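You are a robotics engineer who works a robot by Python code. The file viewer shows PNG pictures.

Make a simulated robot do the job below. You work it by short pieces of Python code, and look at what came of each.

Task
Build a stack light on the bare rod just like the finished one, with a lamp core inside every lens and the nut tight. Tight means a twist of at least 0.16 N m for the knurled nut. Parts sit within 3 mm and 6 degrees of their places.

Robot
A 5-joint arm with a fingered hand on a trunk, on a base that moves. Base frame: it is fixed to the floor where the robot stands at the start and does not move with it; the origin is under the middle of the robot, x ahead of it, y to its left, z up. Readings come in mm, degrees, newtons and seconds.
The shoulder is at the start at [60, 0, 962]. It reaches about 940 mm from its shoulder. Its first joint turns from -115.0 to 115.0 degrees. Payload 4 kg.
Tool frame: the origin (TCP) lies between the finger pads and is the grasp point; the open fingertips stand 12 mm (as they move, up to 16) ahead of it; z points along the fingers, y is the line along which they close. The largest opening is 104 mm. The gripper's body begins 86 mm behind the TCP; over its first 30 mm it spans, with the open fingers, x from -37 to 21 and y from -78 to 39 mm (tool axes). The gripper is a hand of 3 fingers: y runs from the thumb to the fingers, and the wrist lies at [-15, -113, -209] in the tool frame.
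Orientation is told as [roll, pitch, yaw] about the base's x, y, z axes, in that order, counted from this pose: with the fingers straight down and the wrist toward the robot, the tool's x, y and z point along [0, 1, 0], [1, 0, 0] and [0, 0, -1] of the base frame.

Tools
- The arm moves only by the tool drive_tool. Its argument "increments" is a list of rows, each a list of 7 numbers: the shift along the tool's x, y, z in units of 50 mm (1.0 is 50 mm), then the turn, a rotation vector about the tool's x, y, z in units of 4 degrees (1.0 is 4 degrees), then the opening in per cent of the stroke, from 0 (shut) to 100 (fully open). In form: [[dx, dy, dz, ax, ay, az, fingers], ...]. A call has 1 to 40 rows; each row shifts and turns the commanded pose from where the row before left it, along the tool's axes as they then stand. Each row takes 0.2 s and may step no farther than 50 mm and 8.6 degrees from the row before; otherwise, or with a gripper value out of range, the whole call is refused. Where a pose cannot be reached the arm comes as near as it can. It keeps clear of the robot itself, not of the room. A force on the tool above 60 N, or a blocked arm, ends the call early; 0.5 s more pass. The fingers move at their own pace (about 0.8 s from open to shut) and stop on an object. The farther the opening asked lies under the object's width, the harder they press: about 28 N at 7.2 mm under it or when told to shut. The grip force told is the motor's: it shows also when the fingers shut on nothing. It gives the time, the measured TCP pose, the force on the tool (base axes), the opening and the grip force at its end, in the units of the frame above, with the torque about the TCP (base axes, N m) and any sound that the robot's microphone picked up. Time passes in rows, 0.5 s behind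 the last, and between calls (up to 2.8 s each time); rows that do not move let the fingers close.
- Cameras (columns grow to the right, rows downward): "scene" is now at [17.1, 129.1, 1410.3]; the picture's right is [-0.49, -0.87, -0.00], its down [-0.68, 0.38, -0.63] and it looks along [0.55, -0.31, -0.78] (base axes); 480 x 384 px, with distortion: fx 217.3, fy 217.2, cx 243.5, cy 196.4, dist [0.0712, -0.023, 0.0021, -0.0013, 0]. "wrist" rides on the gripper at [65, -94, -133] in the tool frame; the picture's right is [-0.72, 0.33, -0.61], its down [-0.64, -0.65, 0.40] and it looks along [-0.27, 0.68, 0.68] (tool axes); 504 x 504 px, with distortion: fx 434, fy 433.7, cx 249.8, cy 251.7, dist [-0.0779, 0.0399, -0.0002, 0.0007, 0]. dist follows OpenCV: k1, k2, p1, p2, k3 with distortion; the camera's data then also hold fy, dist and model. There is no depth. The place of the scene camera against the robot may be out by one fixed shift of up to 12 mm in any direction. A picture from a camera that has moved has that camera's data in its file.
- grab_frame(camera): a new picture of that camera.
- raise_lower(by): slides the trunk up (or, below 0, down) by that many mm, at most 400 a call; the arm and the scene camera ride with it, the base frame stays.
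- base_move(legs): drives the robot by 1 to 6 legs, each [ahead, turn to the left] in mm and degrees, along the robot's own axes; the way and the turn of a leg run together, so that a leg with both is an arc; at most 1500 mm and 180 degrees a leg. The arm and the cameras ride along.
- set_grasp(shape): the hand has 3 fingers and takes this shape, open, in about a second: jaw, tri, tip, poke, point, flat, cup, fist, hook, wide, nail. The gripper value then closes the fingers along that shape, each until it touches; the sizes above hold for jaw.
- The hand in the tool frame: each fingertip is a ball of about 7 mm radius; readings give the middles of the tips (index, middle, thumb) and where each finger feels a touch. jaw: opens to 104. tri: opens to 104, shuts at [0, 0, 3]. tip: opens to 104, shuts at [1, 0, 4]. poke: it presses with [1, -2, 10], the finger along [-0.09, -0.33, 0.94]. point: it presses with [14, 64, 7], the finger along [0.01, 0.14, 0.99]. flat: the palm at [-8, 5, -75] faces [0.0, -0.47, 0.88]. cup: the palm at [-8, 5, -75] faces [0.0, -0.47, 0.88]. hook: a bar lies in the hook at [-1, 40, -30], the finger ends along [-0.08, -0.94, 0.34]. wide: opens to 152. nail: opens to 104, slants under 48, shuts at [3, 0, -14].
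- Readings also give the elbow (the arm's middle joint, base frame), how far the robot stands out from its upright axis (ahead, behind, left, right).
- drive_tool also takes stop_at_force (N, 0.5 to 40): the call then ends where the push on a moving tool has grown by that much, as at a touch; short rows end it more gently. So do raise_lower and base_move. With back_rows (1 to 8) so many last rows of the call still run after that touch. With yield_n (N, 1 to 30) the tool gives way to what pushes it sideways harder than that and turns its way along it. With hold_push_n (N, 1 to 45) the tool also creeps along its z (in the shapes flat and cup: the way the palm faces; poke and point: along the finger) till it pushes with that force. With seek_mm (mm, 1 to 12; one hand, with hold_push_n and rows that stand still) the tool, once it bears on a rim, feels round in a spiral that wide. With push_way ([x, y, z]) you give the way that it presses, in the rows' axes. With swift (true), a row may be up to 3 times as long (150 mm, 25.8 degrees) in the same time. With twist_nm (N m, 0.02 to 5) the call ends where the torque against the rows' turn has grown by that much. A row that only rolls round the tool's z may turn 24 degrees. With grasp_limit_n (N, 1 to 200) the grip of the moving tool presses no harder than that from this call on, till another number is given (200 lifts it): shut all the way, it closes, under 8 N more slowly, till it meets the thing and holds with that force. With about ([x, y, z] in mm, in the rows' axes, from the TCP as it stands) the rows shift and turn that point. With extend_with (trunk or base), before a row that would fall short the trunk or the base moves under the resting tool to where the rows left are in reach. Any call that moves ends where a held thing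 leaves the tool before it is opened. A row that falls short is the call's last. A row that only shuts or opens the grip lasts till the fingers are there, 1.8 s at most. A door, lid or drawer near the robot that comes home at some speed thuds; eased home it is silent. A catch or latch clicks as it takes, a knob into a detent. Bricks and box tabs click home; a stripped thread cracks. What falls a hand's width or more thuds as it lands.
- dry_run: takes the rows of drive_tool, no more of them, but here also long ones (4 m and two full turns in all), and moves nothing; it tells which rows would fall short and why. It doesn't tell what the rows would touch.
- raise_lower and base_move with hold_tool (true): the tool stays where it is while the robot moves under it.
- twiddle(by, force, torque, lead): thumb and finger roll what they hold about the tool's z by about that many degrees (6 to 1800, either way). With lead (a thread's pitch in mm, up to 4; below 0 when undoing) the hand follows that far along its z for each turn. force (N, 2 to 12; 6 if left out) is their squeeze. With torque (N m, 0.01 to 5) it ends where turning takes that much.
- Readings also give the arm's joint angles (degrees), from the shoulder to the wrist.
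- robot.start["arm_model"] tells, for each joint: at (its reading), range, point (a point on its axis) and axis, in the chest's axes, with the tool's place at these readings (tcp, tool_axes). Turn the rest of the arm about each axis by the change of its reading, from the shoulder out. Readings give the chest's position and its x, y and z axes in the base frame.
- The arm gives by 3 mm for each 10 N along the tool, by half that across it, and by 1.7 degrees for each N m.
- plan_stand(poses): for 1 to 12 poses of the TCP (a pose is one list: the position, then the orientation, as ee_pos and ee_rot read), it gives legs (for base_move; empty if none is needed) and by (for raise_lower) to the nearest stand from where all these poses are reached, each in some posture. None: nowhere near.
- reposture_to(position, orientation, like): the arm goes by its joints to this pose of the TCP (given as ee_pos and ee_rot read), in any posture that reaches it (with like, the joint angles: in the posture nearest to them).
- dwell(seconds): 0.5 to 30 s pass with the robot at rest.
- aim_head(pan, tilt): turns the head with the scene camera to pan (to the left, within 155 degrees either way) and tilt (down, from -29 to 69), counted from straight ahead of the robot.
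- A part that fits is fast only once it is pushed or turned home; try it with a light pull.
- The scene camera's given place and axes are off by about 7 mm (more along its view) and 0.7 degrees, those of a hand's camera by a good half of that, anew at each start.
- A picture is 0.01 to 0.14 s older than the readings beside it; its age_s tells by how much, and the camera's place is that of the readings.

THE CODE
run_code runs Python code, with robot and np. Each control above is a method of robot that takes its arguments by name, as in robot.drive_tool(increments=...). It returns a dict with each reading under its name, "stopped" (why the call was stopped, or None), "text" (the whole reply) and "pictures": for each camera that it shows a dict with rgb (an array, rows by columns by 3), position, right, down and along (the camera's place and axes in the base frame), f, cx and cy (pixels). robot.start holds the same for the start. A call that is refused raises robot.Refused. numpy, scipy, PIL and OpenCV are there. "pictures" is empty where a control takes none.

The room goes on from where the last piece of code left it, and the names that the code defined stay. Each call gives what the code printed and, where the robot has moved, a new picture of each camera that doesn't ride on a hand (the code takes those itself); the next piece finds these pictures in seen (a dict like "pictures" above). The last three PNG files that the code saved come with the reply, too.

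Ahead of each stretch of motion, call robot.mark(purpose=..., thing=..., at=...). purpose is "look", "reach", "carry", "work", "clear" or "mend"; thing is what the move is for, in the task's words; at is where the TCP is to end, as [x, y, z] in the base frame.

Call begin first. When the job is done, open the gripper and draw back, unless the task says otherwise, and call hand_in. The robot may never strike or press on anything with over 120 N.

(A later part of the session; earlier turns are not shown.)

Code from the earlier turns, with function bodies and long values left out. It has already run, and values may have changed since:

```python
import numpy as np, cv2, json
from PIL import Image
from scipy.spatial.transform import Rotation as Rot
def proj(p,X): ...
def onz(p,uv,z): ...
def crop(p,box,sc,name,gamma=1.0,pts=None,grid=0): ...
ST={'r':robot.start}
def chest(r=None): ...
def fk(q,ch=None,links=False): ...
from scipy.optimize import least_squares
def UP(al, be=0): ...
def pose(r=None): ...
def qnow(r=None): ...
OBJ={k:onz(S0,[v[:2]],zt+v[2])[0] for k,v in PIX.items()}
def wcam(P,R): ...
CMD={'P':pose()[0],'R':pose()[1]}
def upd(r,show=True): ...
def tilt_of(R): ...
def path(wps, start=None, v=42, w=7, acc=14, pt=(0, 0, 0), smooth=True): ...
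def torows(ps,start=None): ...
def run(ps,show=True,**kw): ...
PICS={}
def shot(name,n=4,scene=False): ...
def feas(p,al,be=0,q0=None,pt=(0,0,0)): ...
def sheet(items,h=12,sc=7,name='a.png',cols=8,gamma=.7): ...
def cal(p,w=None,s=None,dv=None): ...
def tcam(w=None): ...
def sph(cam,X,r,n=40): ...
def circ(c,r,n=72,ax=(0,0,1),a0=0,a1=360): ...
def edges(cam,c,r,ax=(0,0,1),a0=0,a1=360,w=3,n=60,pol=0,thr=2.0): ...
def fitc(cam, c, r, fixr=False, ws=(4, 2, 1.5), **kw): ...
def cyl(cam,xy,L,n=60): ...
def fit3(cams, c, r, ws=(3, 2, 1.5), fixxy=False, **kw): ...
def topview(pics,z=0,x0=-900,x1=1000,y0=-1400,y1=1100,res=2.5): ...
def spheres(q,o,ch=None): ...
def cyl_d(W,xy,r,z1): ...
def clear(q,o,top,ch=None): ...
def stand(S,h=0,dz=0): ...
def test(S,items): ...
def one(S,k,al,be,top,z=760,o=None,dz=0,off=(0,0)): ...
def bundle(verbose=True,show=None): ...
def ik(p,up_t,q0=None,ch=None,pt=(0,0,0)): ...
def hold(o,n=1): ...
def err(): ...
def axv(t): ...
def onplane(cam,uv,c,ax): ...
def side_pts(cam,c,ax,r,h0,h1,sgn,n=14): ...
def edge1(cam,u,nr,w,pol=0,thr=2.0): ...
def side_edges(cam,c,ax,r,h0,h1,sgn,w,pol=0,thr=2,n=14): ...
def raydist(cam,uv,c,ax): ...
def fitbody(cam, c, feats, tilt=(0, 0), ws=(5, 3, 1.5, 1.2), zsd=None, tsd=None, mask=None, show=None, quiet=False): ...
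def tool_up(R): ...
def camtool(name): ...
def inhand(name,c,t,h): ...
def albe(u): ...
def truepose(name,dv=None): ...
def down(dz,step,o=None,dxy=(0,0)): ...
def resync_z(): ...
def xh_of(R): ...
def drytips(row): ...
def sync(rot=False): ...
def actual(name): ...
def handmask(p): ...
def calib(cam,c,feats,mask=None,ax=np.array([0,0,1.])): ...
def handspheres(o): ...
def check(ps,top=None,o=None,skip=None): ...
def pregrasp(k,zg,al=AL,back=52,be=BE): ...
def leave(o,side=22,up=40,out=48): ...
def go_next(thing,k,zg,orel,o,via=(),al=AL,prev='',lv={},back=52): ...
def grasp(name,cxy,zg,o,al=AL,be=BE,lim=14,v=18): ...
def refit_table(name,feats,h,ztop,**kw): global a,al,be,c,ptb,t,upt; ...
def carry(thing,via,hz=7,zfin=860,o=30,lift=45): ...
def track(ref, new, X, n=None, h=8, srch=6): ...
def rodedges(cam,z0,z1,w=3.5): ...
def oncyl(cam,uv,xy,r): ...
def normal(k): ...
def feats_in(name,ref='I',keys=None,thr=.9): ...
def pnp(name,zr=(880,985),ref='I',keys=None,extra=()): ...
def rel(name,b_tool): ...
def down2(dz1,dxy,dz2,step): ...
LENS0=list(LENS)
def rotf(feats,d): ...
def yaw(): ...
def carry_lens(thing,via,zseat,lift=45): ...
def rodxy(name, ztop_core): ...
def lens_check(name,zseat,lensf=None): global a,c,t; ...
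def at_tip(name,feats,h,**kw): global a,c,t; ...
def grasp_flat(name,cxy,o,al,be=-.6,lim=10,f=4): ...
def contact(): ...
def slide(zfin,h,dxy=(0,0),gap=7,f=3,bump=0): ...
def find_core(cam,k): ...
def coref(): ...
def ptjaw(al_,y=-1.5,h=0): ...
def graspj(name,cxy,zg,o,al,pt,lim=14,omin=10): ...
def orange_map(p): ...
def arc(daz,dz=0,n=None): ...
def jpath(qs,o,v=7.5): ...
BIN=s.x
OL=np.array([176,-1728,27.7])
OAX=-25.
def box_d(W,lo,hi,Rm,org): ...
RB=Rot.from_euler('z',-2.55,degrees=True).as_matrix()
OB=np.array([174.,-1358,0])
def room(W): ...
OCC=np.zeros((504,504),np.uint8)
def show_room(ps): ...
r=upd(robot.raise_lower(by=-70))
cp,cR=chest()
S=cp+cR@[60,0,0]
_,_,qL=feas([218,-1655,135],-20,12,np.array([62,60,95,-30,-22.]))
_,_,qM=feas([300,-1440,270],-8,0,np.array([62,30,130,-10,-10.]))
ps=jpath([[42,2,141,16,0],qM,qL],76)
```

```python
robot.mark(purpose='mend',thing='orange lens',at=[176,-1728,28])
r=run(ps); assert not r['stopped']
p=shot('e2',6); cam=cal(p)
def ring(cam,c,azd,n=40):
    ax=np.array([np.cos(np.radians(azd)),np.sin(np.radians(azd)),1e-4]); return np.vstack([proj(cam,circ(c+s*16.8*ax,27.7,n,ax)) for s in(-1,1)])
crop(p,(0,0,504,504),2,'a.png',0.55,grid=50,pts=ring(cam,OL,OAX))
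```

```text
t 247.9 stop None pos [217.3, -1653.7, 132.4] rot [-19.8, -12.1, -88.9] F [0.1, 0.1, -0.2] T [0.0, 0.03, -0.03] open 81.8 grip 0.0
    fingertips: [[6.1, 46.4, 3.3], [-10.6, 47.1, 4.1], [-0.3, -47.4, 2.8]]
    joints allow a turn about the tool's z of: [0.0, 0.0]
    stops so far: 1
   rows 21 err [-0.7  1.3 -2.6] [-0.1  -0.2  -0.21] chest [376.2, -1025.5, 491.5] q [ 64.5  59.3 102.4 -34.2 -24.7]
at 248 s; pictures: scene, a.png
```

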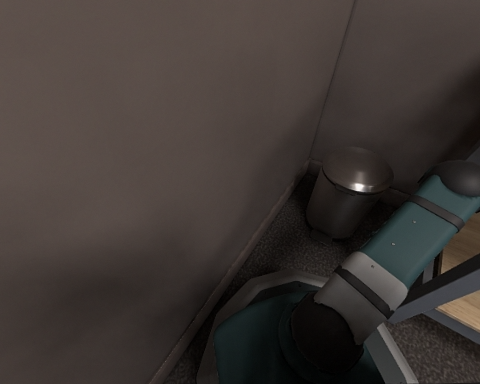

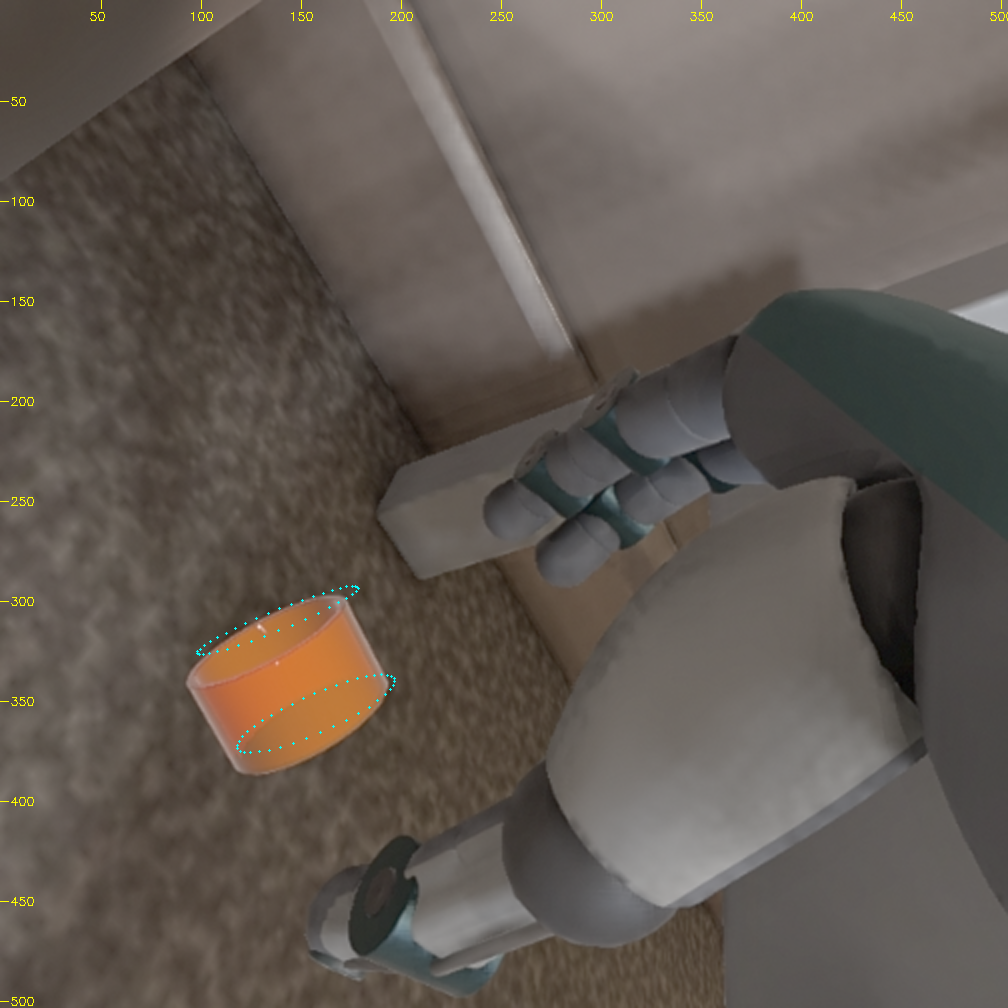

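```python
def silfit(cam,c0,az0,box,el_free=False,mask=None,z=27.7):
    im=cam['rgb']; x0,y0,x1,y1=box; sub=im[y0:y1,x0:x1]
    m=((sub[...,0]-sub[...,2]>28)&(sub[...,0]>80))|(sub.mean(2)>95)&(sub[...,0]-sub[...,2]>14)
    m=cv2.morphologyEx(m.astype(np.uint8),cv2.MORPH_CLOSE,np.ones((3,3),np.uint8)); n,lab,st,_=cv2.connectedComponentsWithStats(m); m=(lab==1+st[1:,4].argmax()).astype(np.uint8)
    cn=max(cv2.findContours(m,cv2.RETR_EXTERNAL,cv2.CHAIN_APPROX_NONE)[0],key=len)[:,0]+[x0,y0]
    if mask is not None: cn=cn[~mask[cn[:,1],cn[:,0]]]
    def f(x):
        H=cv2.convexHull(ring(cam,np.r_[x[:2],x[3]],x[2],90).astype(np.float32)); return np.r_[[cv2.pointPolygonTest(H,(float(u),float(v)),True)-.4 for u,v in cn],(x[3]-z)*3]
    s=least_squares(f,np.r_[c0[:2],az0,z],diff_step=None,x_scale=1,loss='soft_l1',jac=lambda x:np.stack([(f(x+d)-f(x-d))/.1 for d in np.eye(4)*.05],1))
    print(s.x,np.abs(s.fun).mean()); return s.x,cn
x,cn=silfit(cam,OL,-40,(80,280,210,400))
OL=np.r_[x[:2],27.7]; OAX=x[2]
crop(p,(80,280,210,400),7,'a.png',0.7,grid=20,pts=ring(cam,np.r_[x[:2],x[3]],OAX,60))
print('back leg',onz(cam,[(188,255),(211,289),(198,233)],0))
E1=cal(PICS['e1']); 
def boxpts(cam):
    L=[]
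    for z in (144,215,232):
        L.append(proj(cam,[OB+RB@[0,y,z] for y in np.linspace(-500,-40,40)]))
    return np.vstack(L)
crop(E1,(0,0,504,504),2,'b.png',0.55,pts=boxpts(E1)); crop(cam,(0,0,504,504),2,'c.png',0.55,pts=boxpts(cam))
```

```text
[  175.47 -1722.33   -18.7     26.03] 0.6185612953101435
back leg [[  150.68 -1859.87     0.  ]
 [  106.41 -1858.75     0.  ]
 [  150.71 -1897.76     0.  ]]
Traceback (most recent call last):
  File "code106", line 22, in <module>
    crop(E1,(0,0,504,504),2,'b.png',0.55,pts=boxpts(E1)); crop(cam,(0,0,504,504),2,'c.png',0.55,pts=boxpts(cam))
                                                          ~~~~^^^^^^^^^^^^^^^^^^^^^^^^^^^^^^^^^^^^^^^^^^^^^^^^^^
  File "code2", line 38, in crop
    for u,v in pts: cv2.circle(a,(int(round((u-x0+.5)*sc-.5)),int(round((v-y0+.5)*sc-.5))),1,(0,255,255),-1)
                    ~~~~~~~~~~^^^^^^^^^^^^^^^^^^^^^^^^^^^^^^^^^^^^^^^^^^^^^^^^^^^^^^^^^^^^^^^^^^^^^^^^^^^^^^
cv2.error: OpenCV(4.12.0) :-1: error: (-5:Bad argument) in function 'circle'
> Overload resolution failed:
>  - Can't parse 'center'. Sequence item with index 0 has a wrong type
>  - Can't parse 'center'. Sequence item with index 0 has a wrong type
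at 248 s; pictures: a.png, b.png
```

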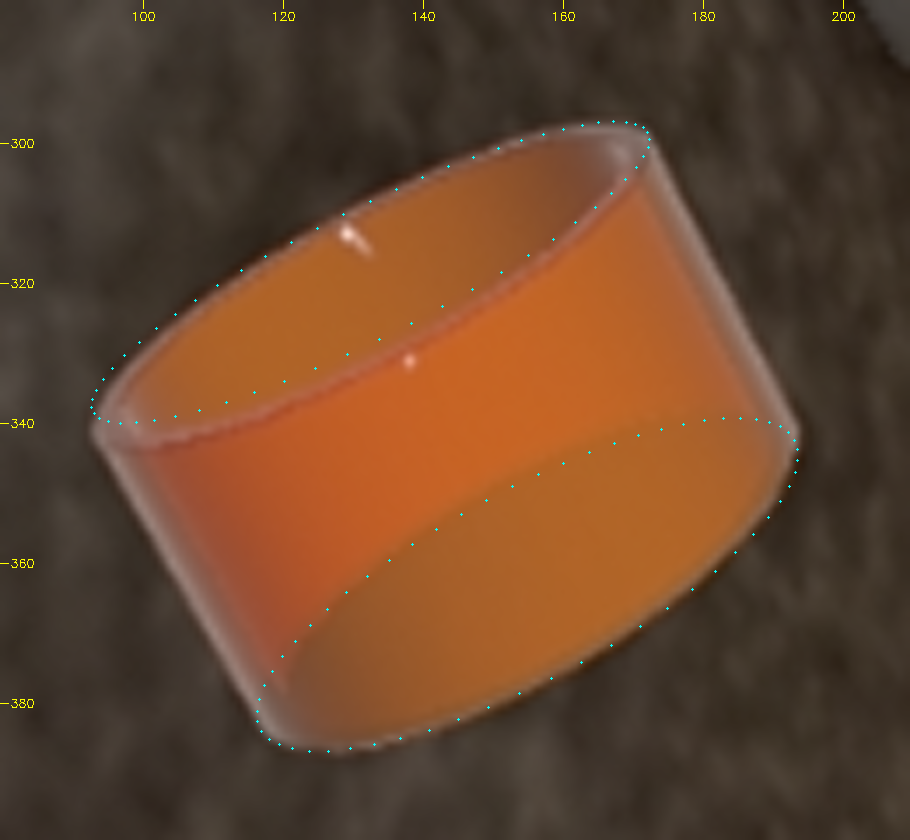

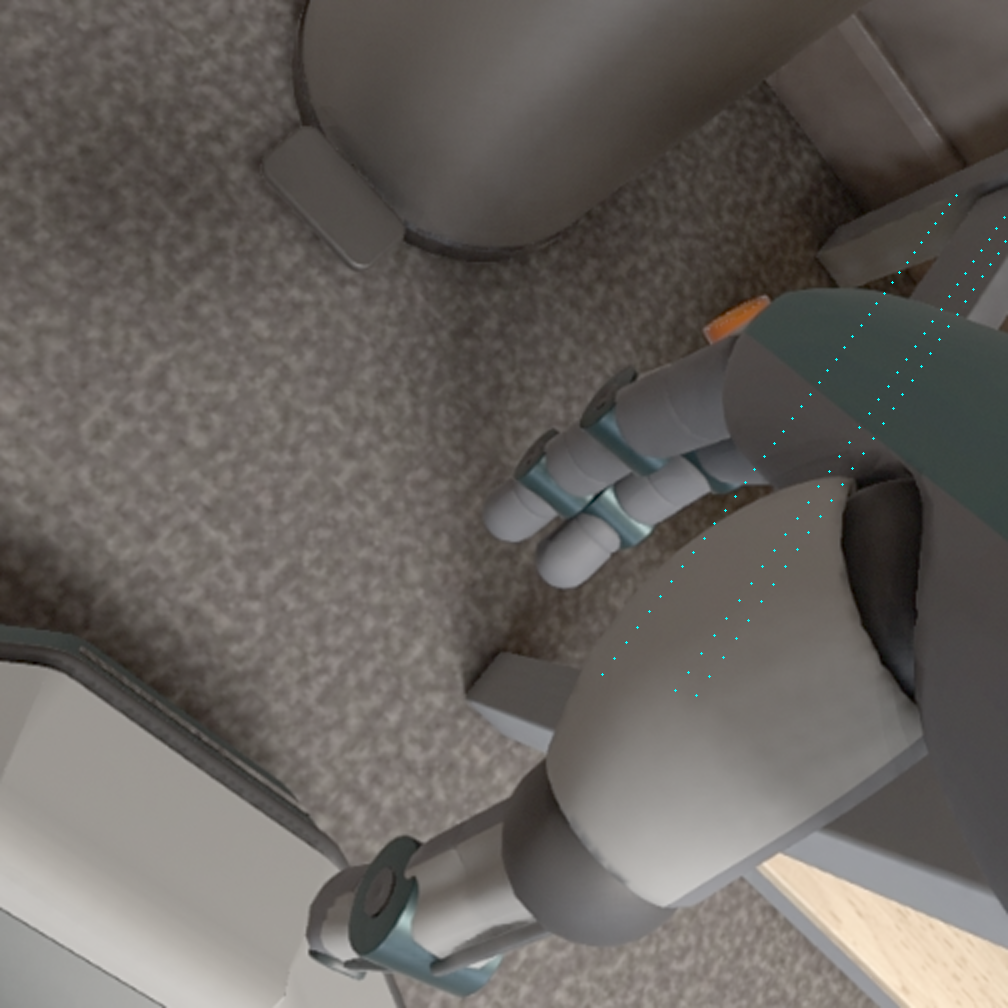

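```python
import inspect
cam=PICS['e2']
a=crop(cam,(0,0,504,504),2,None,.6,grid=50,pts=ring(cam,OL,OAX,60))
Image.fromarray(a).save('a.png')
print(ST['r']['fingertips'])
print(ST['r']['text'])
```

```text
[[6.1, 46.4, 3.3], [-10.6, 47.1, 4.1], [-0.3, -47.4, 2.8]]
t: 247.9
ee_pos: [217.3, -1653.7, 132.4]
ee_rot: [-19.8, -12.1, -88.9]
force: [0.1, 0.1, -0.2]
torque: [0.0, 0.03, -0.03]
opening: 81.8
finger_force: 0.0
shape: jaw
fingertips: [[6.1, 46.4, 3.3], [-10.6, 47.1, 4.1], [-0.3, -47.4, 2.8]]
joint angles: [64.5, 59.3, 0.0, 102.4, 0.0, -34.2, -24.7]
elbow: [320.3, -1362.9, 635.9]
joints allow a turn about the tool's z of: [0.0, 0.0]
trunk travel left (down, up): [-5.0, 985.0]
robot x, y, heading: [376.7, -1025.2, -44.4]
stands out: [382.0, 286.0, 326.0, 617.0]
chest position: [376.2, -1025.5, 491.5]
chest axes: [[0.7147, -0.6994, 0.0], [0.6994, 0.7147, 0.0001], [-0.0001, -0.0001, 1.0]]
head pan, tilt: [-15.1, 50.0]
stops so far: 1
at 248 s; pictures: a.png
```

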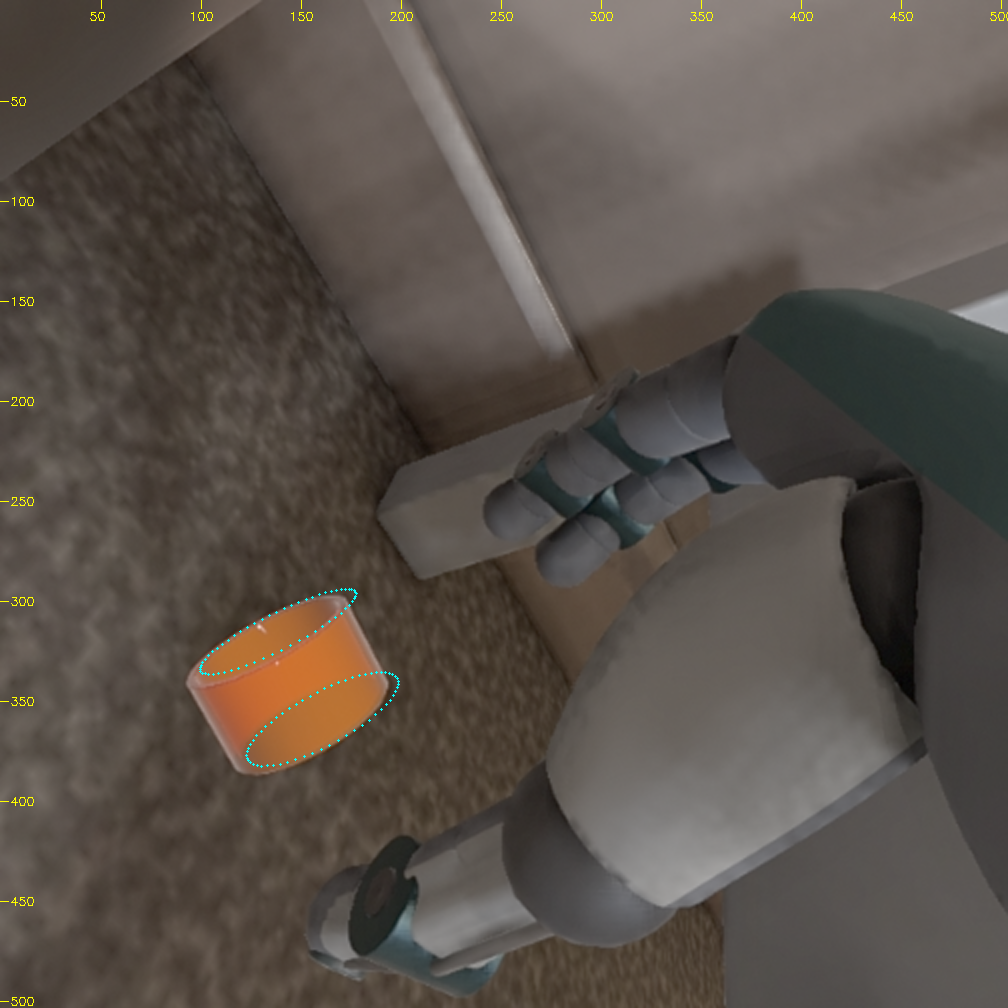

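```python
print([k for k in PICS][-8:])
cam=PICS['e2']
x,cn=silfit(cam,OL,OAX,(70,270,220,400))
a=crop(cam,(70,270,220,410),6,None,.6,grid=20,pts=ring(cam,np.r_[x[:2],x[3]],x[2],60))
b=crop(cam,(70,270,220,410),6,None,.6,grid=20)
Image.fromarray(np.hstack([a,b])).save('a.png')
print(camtool('e2')[0],cam['pose'][0],CMD['P'],cam['position'])
```

```text
['d8', 'd9', 'S5', 'S4', 'S2', 'S6', 'e1', 'e2']
[  178.14 -1717.14   -18.92    26.92] 0.5758019943149014
[  218.21 -1654.49   133.66] [  217.3 -1653.7   132.4] [  218. -1655.   135.] [  321.3 -1539.1   214.4]
at 248 s; pictures: a.png
```

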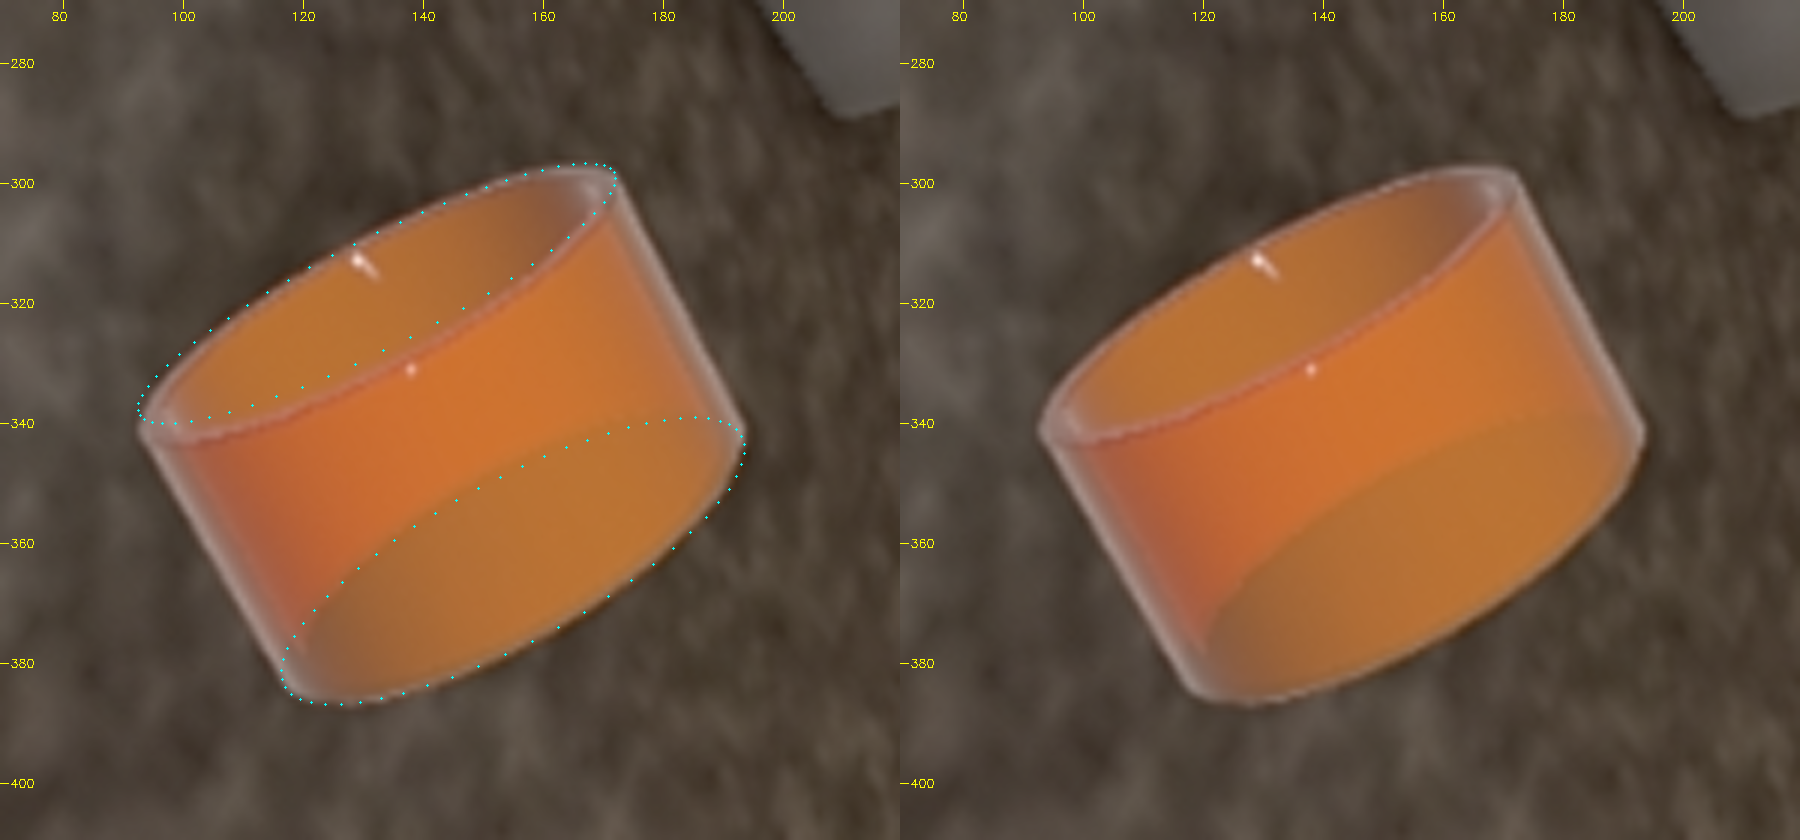

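```python
near=np.array([(1040,432),(1100,443),(1200,422),(1300,378),(1400,315),(1500,225),(1520,190),(1460,166),(1350,200),(1250,250),(1150,315),(1070,385)],float)
near=np.c_[70+(near[:,0]-900)/6-.5,270+near[:,1]/6-.5]
def axe(az,el): 
    az,el=np.radians([az,el]); return np.array([np.cos(az)*np.cos(el),np.sin(az)*np.cos(el),np.sin(el)+1e-6])
def rings(cam,c,ax,h=33.6,r=27.7,n=120): return [proj(cam,circ(c+s*h/2*ax,r,n,ax)) for s in(1,-1)]
def sd(poly,pts):
    H=cv2.convexHull(poly.astype(np.float32)); return np.array([cv2.pointPolygonTest(H,(float(u),float(v)),True) for u,v in pts])
for elw,hw in((100,100),(0.01,100),(100,.01)):
    def f(x):
        A,B=rings(cam,x[:3],axe(x[3],x[4]),x[5])
        return np.r_[sd(np.vstack([A,B]),cn)-.4,sd(A,near)*3,x[4]*elw,(x[5]-33.6)*hw]
    s=least_squares(f,np.r_[178,-1717,27,-19,0,33.6],jac=lambda x:np.stack([(f(x+d)-f(x-d))/.1 for d in np.eye(6)*.05],1))
    print(s.x,np.abs(s.fun).mean())
    if elw==100 and hw==100: X0=s.x
    if elw<1: X1=s.x
ims=[crop(cam,(70,270,220,410),6,None,.6,grid=20,pts=np.vstack(rings(cam,x[:3],axe(x[3],x[4]),x[5],n=60))) for x in(X0,X1)]
Image.fromarray(np.hstack(ims)).save('a.png')
```

```text
[  175.06 -1720.2     23.57   -16.1      0.      33.59] 1.015343725204619
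[  174.86 -1720.46    23.26   -16.15     0.53    33.59] 1.0250385826283273
[  179.5  -1715.36    28.86   -15.84     0.      30.9 ] 0.406598988533204
at 248 s; pictures: a.png
```

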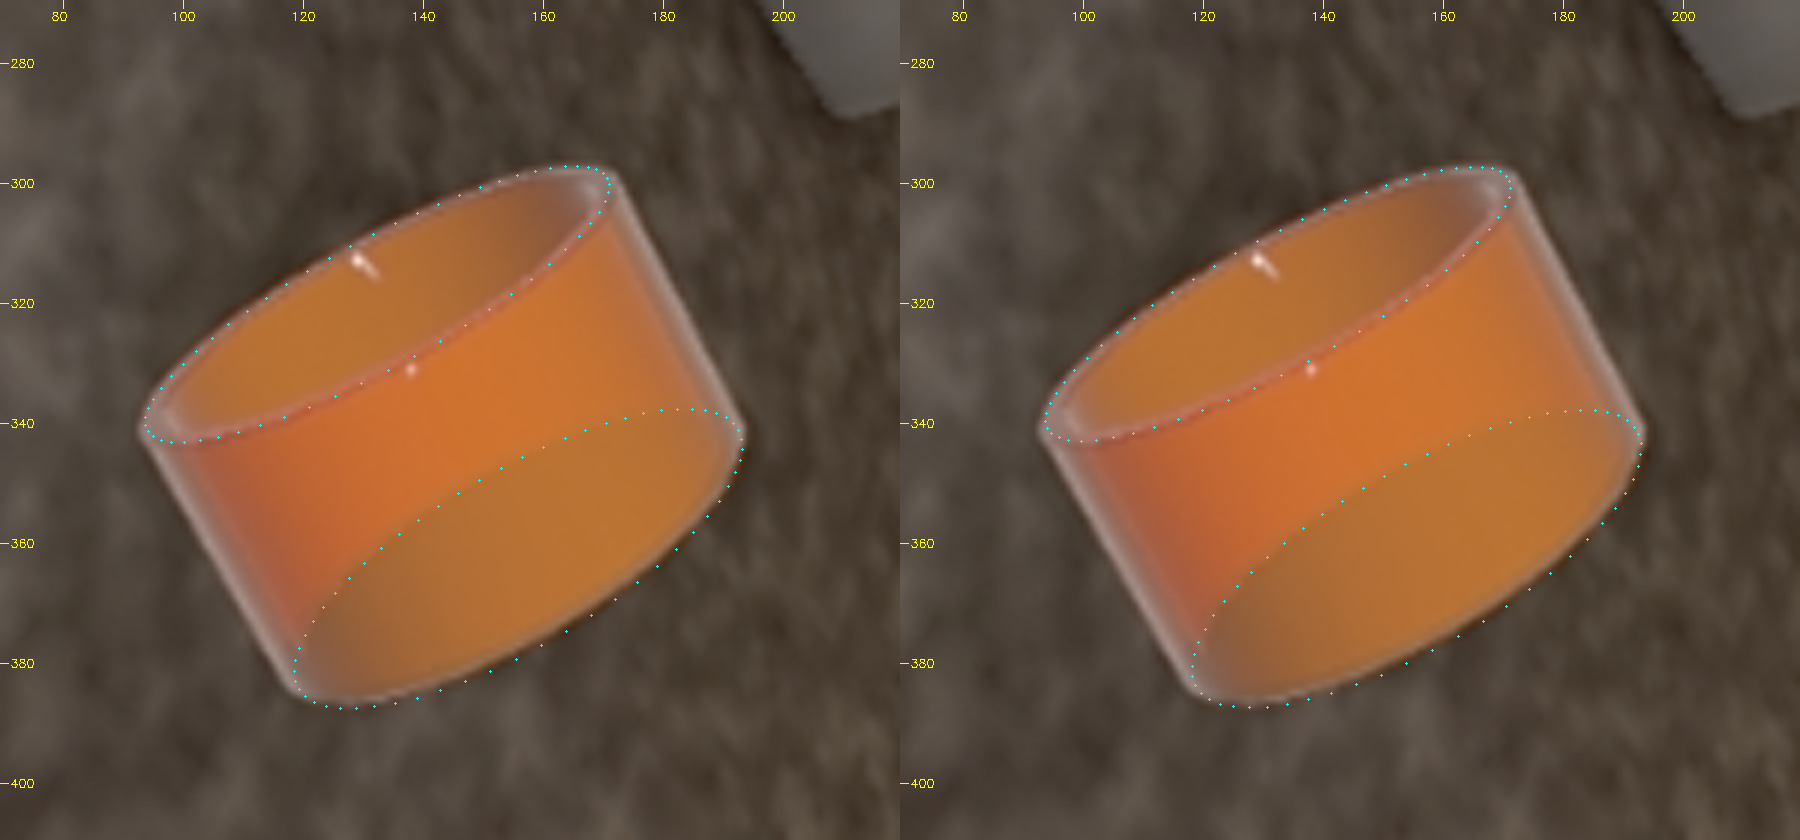

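```python
OL=np.array([178.7,-1716.4,27.9]); OAX=-16.
ptO=np.array([-2.0,-0.3,-0.5])   # lens centre in the tool: tips ~4 mm past the centre
for al_ in(-6,-10,-13,-16,-20):
    for be_ in(0,6,12,18):
        try: P,R,q=feas(OL,al_,be_,qnow(),ptO)
        except Exception as e: print(al_,be_,'x'); continue
        a=R.T@axe(OAX,0); rm=room(spheres(q,80))
        print(al_,be_,'axis in tool',a,'mis',np.degrees(np.arcsin(a[1])).round(1),'tilt',np.degrees(np.arcsin(a[2])).round(1),{k:int(v) for k,v in rm.items()},q.round(0))
```

```text
-6 0 axis in tool [ 0.99  0.05 -0.1 ] mis 3.0 tilt -6.0 {'rail': -5, 'leg': 51, 'top': 167, 'bin': 33, 'floor': 14, 'wall': 279} [ 67.  82.  62.  -2. -10.]
-6 6 axis in tool [ 0.99  0.04 -0.1 ] mis 2.0 tilt -5.8 {'rail': -2, 'leg': 51, 'top': 163, 'bin': 32, 'floor': 10, 'wall': 279} [ 67.  81.  68. -12.  -9.]
-6 12 axis in tool [ 0.99  0.02 -0.1 ] mis 1.3 tilt -5.7 {'rail': 0, 'leg': 51, 'top': 163, 'bin': 32, 'floor': 6, 'wall': 279} [ 67.  81.  71. -22.  -8.]
-6 18 axis in tool [ 0.99  0.01 -0.1 ] mis 0.7 tilt -5.8 {'rail': 2, 'leg': 51, 'top': 168, 'bin': 33, 'floor': 1, 'wall': 279} [ 67.  82.  74. -31.  -7.]
-10 0 axis in tool [ 0.97  0.15 -0.17] mis 8.4 tilt -9.9 {'rail': 0, 'leg': 53, 'top': 167, 'bin': 35, 'floor': 14, 'wall': 279} [ 66.  82.  63.  -3. -16.]
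-10 6 axis in tool [ 0.98  0.12 -0.16] mis 6.8 tilt -9.2 {'rail': 2, 'leg': 53, 'top': 164, 'bin': 34, 'floor': 10, 'wall': 279} [ 66.  81.  68. -13. -14.]
-10 12 axis in tool [ 0.98  0.1  -0.15] mis 5.6 tilt -8.8 {'rail': 5, 'leg': 53, 'top': 164, 'bin': 34, 'floor': 5, 'wall': 279} [ 66.  81.  72. -23. -13.]
-10 18 axis in tool [ 0.99  0.08 -0.15] mis 4.6 tilt -8.5 {'rail': 8, 'leg': 53, 'top': 169, 'bin': 35, 'floor': 1, 'wall': 279} [ 66.  82.  74. -32. -12.]
-13 0 axis in tool [ 0.95  0.21 -0.22] mis 12.3 tilt -12.7 {'rail': 2, 'leg': 55, 'top': 167, 'bin': 37, 'floor': 13, 'wall': 279} [ 66.  82.  64.  -4. -21.]
-13 6 axis in tool [ 0.96  0.18 -0.2 ] mis 10.3 tilt -11.7 {'rail': 5, 'leg': 54, 'top': 164, 'bin': 36, 'floor': 10, 'wall': 279} [ 66.  81.  68. -14. -19.]
-13 12 axis in tool [ 0.97  0.15 -0.19] mis 8.7 tilt -11.0 {'rail': 7, 'leg': 54, 'top': 165, 'bin': 36, 'floor': 5, 'wall': 279} [ 66.  81.  72. -24. -17.]
-13 18 axis in tool [ 0.97  0.13 -0.18] mis 7.5 tilt -10.5 {'rail': 10, 'leg': 54, 'top': 170, 'bin': 36, 'floor': 1, 'wall': 279} [ 66.  82.  74. -33. -15.]
-16 0 axis in tool [ 0.92  0.28 -0.26] mis 16.0 tilt -15.4 {'rail': 5, 'leg': 56, 'top': 167, 'bin': 39, 'floor': 13, 'wall': 279} [ 66.  81.  65.  -6. -25.]
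-16 6 axis in tool [ 0.94  0.24 -0.24] mis 13.7 tilt -14.1 {'rail': 7, 'leg': 56, 'top': 165, 'bin': 38, 'floor': 10, 'wall': 279} [ 66.  81.  69. -16. -23.]
-16 12 axis in tool [ 0.95  0.2  -0.23] mis 11.8 tilt -13.2 {'rail': 10, 'leg': 56, 'top': 166, 'bin': 38, 'floor': 5, 'wall': 279} [ 66.  81.  72. -25. -20.]
-16 18 axis in tool [ 0.96  0.18 -0.22] mis 10.2 tilt -12.4 {'rail': 13, 'leg': 55, 'top': 172, 'bin': 38, 'floor': 1, 'wall': 279} [ 66.  83.  74. -34. -18.]
-20 0 axis in tool [ 0.88  0.35 -0.32] mis 20.7 tilt -18.7 {'rail': 10, 'leg': 59, 'top': 167, 'bin': 44, 'floor': 12, 'wall': 279} [ 65.  81.  66.  -9. -31.]
-20 6 axis in tool [ 0.9   0.31 -0.29] mis 17.9 tilt -17.1 {'rail': 11, 'leg': 58, 'top': 166, 'bin': 42, 'floor': 10, 'wall': 279} [ 66.  81.  70. -18. -28.]
-20 12 axis in tool [ 0.92  0.27 -0.27] mis 15.7 tilt -15.9 {'rail': 13, 'leg': 57, 'top': 168, 'bin': 41, 'floor': 5, 'wall': 279} [ 66.  82.  73. -27. -25.]
-20 18 axis in tool [ 0.94  0.24 -0.26] mis 13.8 tilt -15.0 {'rail': 16, 'leg': 57, 'top': 174, 'bin': 41, 'floor': 1, 'wall': 279} [ 66.  83.  74. -35. -23.]
at 248 s; pictures: none, as the robot has not moved
```

```python
alO,beO=-14,7
P,R,q=feas(OL,alO,beO,qnow(),ptO); zt=R[:,2]; print(P,zt)
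pre=OL-zt*36
ps=path([(*(OL-zt*72+[0,6,0]),-16,9,76),(*pre,alO,beO,74,20)],pt=ptO,v=30,acc=10)
show_room(ps)
def lensclear(ps,c,ax):
    q=None;m=1e9
    for P,R,o in ps:
        S=handspheres(o*1.04+2); W=P+S[:,:3]@R.T; d=W-c; h=d@ax; rr=np.linalg.norm(d-np.outer(h,ax),axis=1)
        m=min(m,(np.hypot(np.maximum(np.abs(h)-16.8,0),np.maximum(rr-27.7,0))-S[:,3]).min())
    return m
print('lens clr',lensclear(ps,OL,axe(OAX,0)),len(ps))
robot.mark(purpose='mend',thing='orange lens (fallen to the floor)',at=[float(v) for v in P])
r=run(ps,stop_at_force=6); assert not r['stopped']
cam=shot('e3')
a=crop(cam,(0,0,504,504),2,None,.6,grid=50,pts=ring(cam,OL,OAX,60))
Image.fromarray(a).save('a.png')
```

```text
[  180.48 -1716.97    26.97] [-0.25 -0.1  -0.96]
{'rail': 14, 'leg': 59, 'top': 95, 'bin': 31, 'floor': 44, 'wall': 279}
lens clr 16.891316696301573 6
t 252.5 stop None pos [188.8, -1714.0, 63.1] rot [-14.0, -7.0, -94.2] F [-1.0, -0.6, 0.5] T [-0.02, -0.03, 0.03] open 77.5 grip 0.0
    fingertips: [[6.7, 45.4, 3.7], [-11.4, 45.3, 4.5], [0.0, -45.9, 2.9]]
    joints allow a turn about the tool's z of: [0.0, 0.0]
    stops so far: 1
   rows 6 err [-0.72 -0.57  1.45] [ 0.    0.   -0.04] chest [376.2, -1025.5, 491.5] q [ 65.4  74.7  76.  -16.7 -19.6]
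at 253 s; pictures: scene, a.png
```

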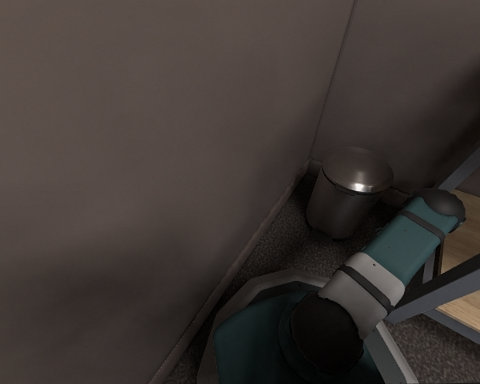

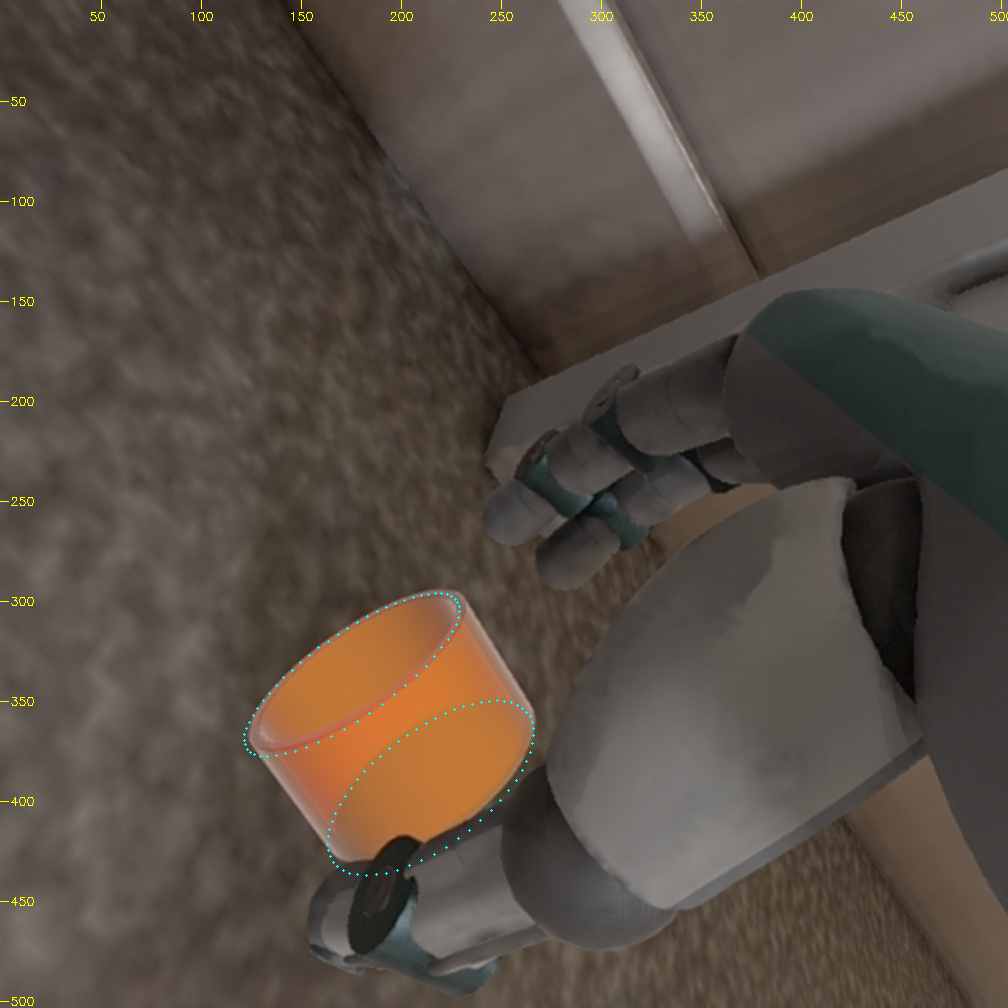

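```python
def fitlens(cam,c,ax,h=31.,mask=None,box=None,hw=.3,show='a.png',near_s=1):
    # general-axis fit on edges: near rim (all round), far rim (outer half), sides
    ax=np.array(ax,float); e1=np.cross(ax,[0,0,1.] if abs(ax[2])<.9 else [1.,0,0]); e1/=np.linalg.norm(e1); e2=np.cross(ax,e1)
    A=lambda x:(lambda v:v/np.linalg.norm(v))(ax+np.radians(x[3])*e1+np.radians(x[4])*e2)
    im=cam['rgb'].astype(np.float32); g=cv2.GaussianBlur(im[...,0],(0,0),.7)
    from scipy.ndimage import map_coordinates
    x=np.r_[c,0,0,h]
    for w in(7,4,2.5,2):
        Ra,Rb=rings(cam,x[:3],A(x),x[5]); H=cv2.convexHull(np.vstack([Ra,Rb]).astype(np.float32))[:,0].astype(float)
        Hc=np.vstack([H,H[:1]]); s=np.r_[0,np.cumsum(np.linalg.norm(np.diff(Hc,axis=0),axis=1))]; ss=np.arange(0,s[-1],2.5)
        Pp=np.c_[np.interp(ss,s,Hc[:,0]),np.interp(ss,s,Hc[:,1])]; T=np.roll(Pp,-1,0)-np.roll(Pp,1,0); N=np.c_[T[:,1],-T[:,0]]; N/=np.linalg.norm(N,axis=1)[:,None]
        N*=np.sign(((Pp-Pp.mean(0))*N).sum(1))[:,None]; t=np.arange(-w,w+.01,.1); E=[]
        for p,n in zip(Pp,N):
            pts=p+t[:,None]*n
            if mask is not None and mask[np.clip(pts[:,1].round().astype(int),0,503),np.clip(pts[:,0].round().astype(int),0,503)].any(): continue
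            v=map_coordinates(g,pts[:,::-1].T,order=3,prefilter=False); d=-np.gradient(v); k=d.argmax()
            if 1<k<len(t)-2: E.append(pts[k])
        E=np.array(E)
        def f(y):
            Ra,Rb=rings(cam,y[:3],A(y),y[5],n=180); r=[sd(np.vstack([Ra,Rb]),E),[(y[5]-h)*hw*5]]
            if NEAR is not None: r.append(sd(Ra if near_s>0 else Rb,NEAR)*2)
            return np.concatenate(r)
        so=least_squares(f,x,loss='soft_l1',f_scale=.5,jac=lambda x:np.stack([(f(x+d)-f(x-d))/.1 for d in np.eye(6)*.05],1)); x=so.x
    a_=A(x); print('c',x[:3],'ax',a_,'az',np.degrees(np.arctan2(a_[1],a_[0])).round(1),'el',np.degrees(np.arcsin(a_[2])).round(1),'h',x[5].round(1),'res',np.abs(so.fun).mean().round(2))
    if show:
        lo=np.maximum(E.min(0).astype(int)-25,0); hi=np.minimum(E.max(0).astype(int)+25,504); sc=int(max(2,900//max(hi-lo)))
        Image.fromarray(np.hstack([crop(cam,(*lo,*hi),sc,None,.6,grid=20,pts=np.vstack(rings(cam,x[:3],a_,x[5],n=60))),crop(cam,(*lo,*hi),sc,None,.6,grid=20)])).save(show)
    return x[:3],a_
NEAR=None
M=np.zeros((504,504),np.uint8); cv2.fillPoly(M,[np.array([(150,440),(170,425),(195,412),(215,412),(250,395),(268,375),(300,310),(504,310),(504,504),(150,504)])],1); M=M>0
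c,ax=fitlens(PICS['e3'],OL,axe(OAX,0),mask=M)
```

```text
c [  180.9  -1716.59    30.32] ax [ 0.96 -0.28  0.01] az -16.0 el 0.6 h 30.8 res 0.07
at 253 s; pictures: a.png
```

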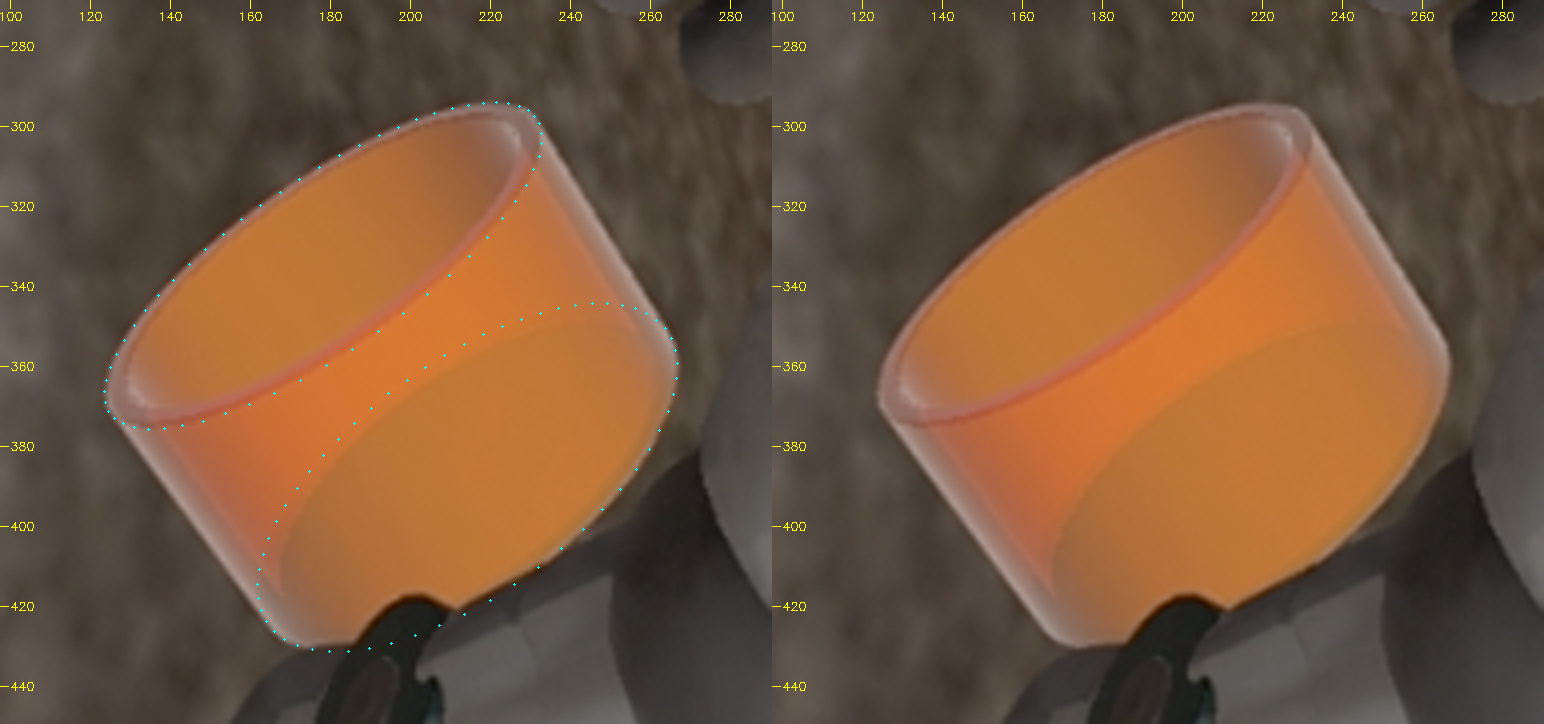

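```python
cO,axO=c.copy(),ax.copy()
names=[k for k in PICS if not k.startswith('S') and PICS[k]['rgb'].shape[0]==504]
print(names)
print(OBJ)
ims=[]
for k in names[-14:]:
    a=cv2.resize(crop(PICS[k],(0,0,504,504),1,None,.6),(360,360)); cv2.putText(a,k,(5,20),0,.7,(255,255,0),2); ims.append(a)
ims+= [np.zeros_like(ims[0])]*(15-len(ims))
Image.fromarray(np.vstack([np.hstack(ims[i*5:i*5+5]) for i in range(3)])).save('a.png')
```

```text
['A', 'B', 'C', 'D', 'E', 'F', 'G', 'H', 'I', 'J', 'K', 'L', 'M', 'N', 'O', 'P', 'Q', 'R', 'T', 'U', 'V', 'W', 'X', 'Y', 'Z', 'a1', 'a2', 'a3', 'a4', 'a5', 'a6', 'a7', 'a8', 'a9', 'b1', 'b2', 'b3', 'b4', 'b5', 'b6', 'b7', 'b8', 'b9', 'c1', 'c2', 'c3', 'c4', 'c5', 'c6', 'c7', 'c8', 'c9', 'd1', 'd2', 'd4', 'd5', 'd6', 'd7', 'd8', 'd9', 'e1', 'e2', 'e3']
{'green': array([704.34, 105.69, 758.  ]), 'purple': array([713.98,  -4.83, 758.  ]), 'red': array([ 593.6, -210.3,  758. ]), 'orange': array([ 422.47, -338.75,  758.  ]), 'blue': array([ 394.65, -174.53,  758.  ]), 'clear': array([455.26, -28.78, 758.  ]), 'd1': array([563.57,  82.42, 748.  ]), 'd2': array([566.76, -19.69, 748.  ]), 'd3': array([ 580.87, -124.89,  748.  ]), 'd4': array([ 690.25, -107.15,  748.  ]), 'd5': array([ 691.55, -200.4 ,  748.  ]), 'c1': array([388.37, 138.76, 766.  ]), 'c2': array([390.2,  25.8, 766. ]), 'c3': array([ 475.28, -100.99,  766.  ]), 'c4': array([665.27,  33.73, 766.  ]), 'c5': array([ 623.49, -287.19,  766.  ]), 'cap': array([470.52, 113.63, 767.  ]), 'nut': array([ 545.2 , -299.14,  749.  ]), 'yel': array([ 370.77, -103.33,  749.  ]), 'rod': array([ 493.37, -205.78,  745.  ]), 'model': array([ 685.22, -370.68,  745.  ])}
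at 253 s; pictures: a.png
```

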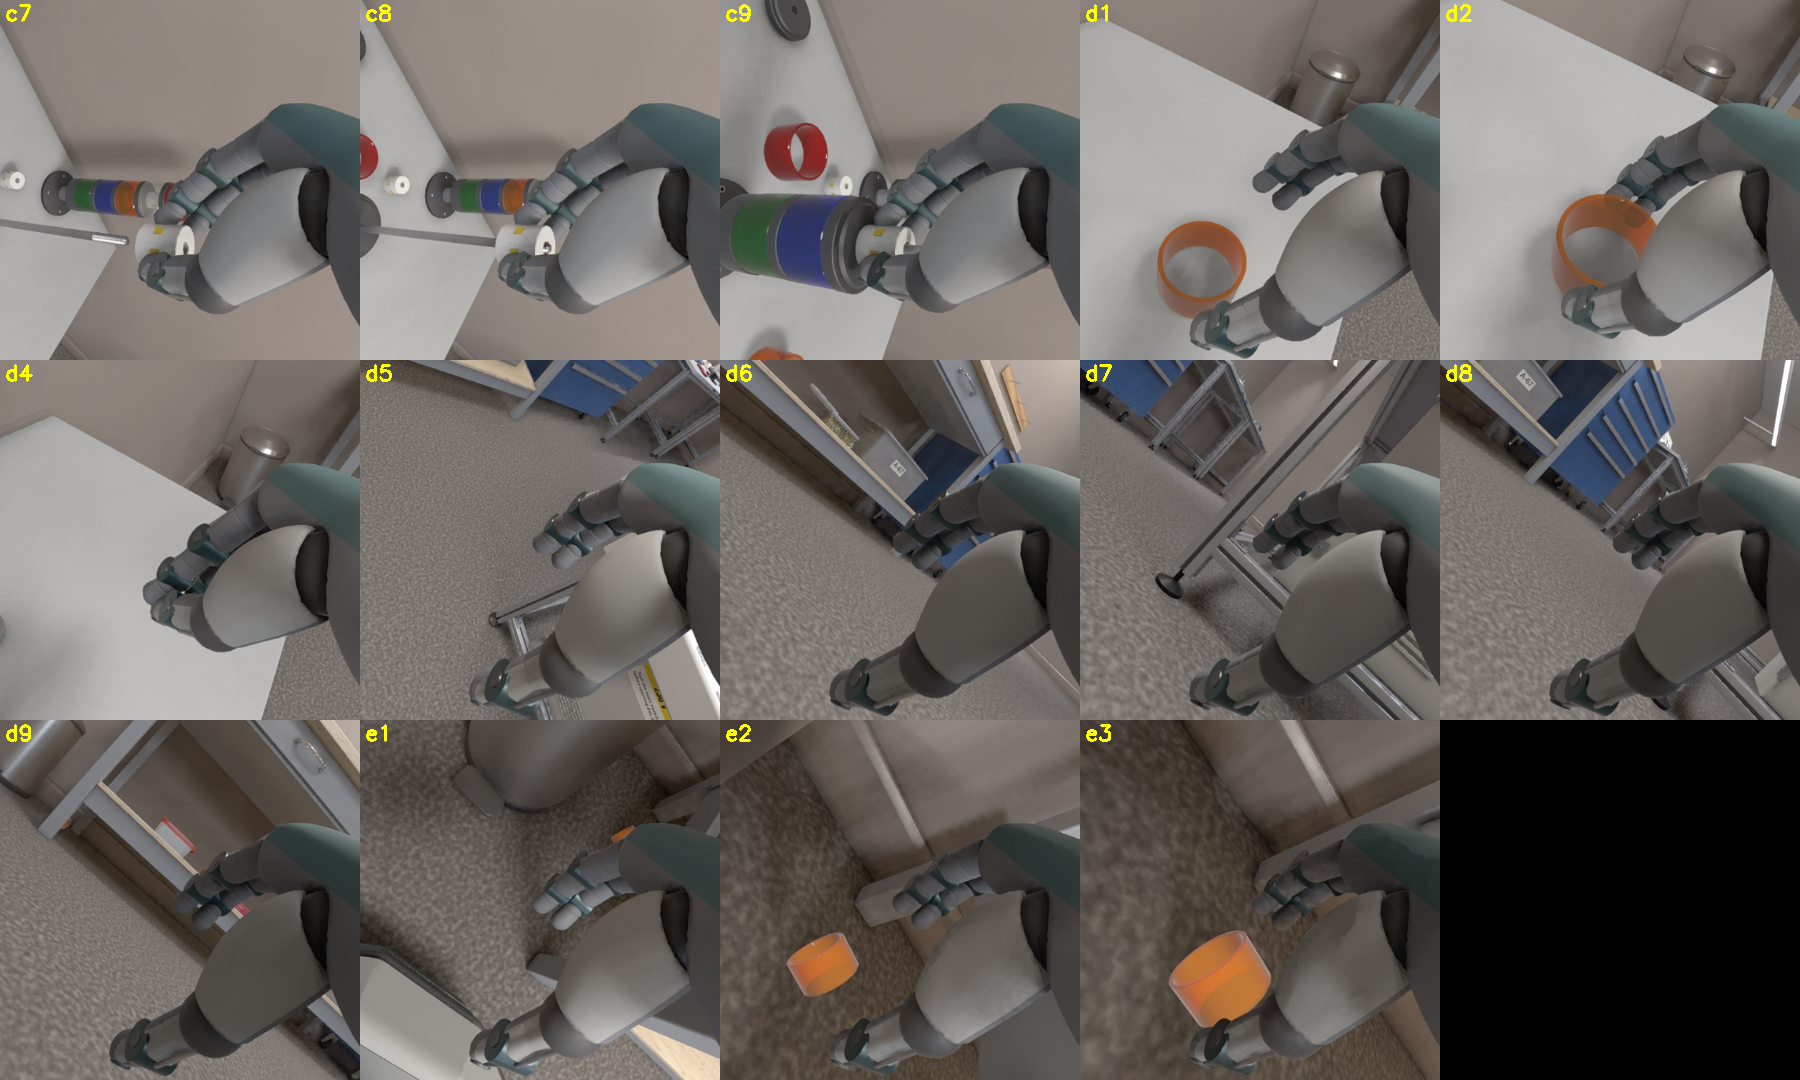

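```python
a=crop(PICS['d1'],(90,290,250,460),5,None,.9,grid=20); b=crop(PICS['d2'],(140,260,310,430),5,None,.9,grid=20)
Image.fromarray(np.hstack([a,b])).save('a.png')
a=crop(PICS['e3'],(115,280,275,440),8,'b.png',.5,grid=20)
print(LENS0)
print(PICS['d2']['pose'][0],tilt_of(PICS['d2']['pose'][1]),PICS['d2']['r']['fingertips'],PICS['d2']['r']['opening'],PICS['d2']['r']['finger_force'])
```

```text
[('c', 0, 27.7, -70, 125, 1), ('c', np.float64(-0.17707557802090648), np.float64(24.91226216578087), 100, 175, -1), ('c', np.float64(-30.56094364202778), np.float64(24.96134939871658), -50, 50, -1), ('s', np.float64(27.808876925385235), -28, -8, -1, 1), ('c', np.float64(-32.922565870910404), np.float64(27.08264114078328), 100, 135, 1)]
[ 423.  -343.   761.9] (np.float64(25.899999999999995), np.float64(-0.10000000000000121)) [[5.4, 31.8, 4.3], [-11.3, 31.5, 3.4], [-0.5, -33.1, 3.4]] 49.7 13.5
at 253 s; pictures: a.png, b.png
```

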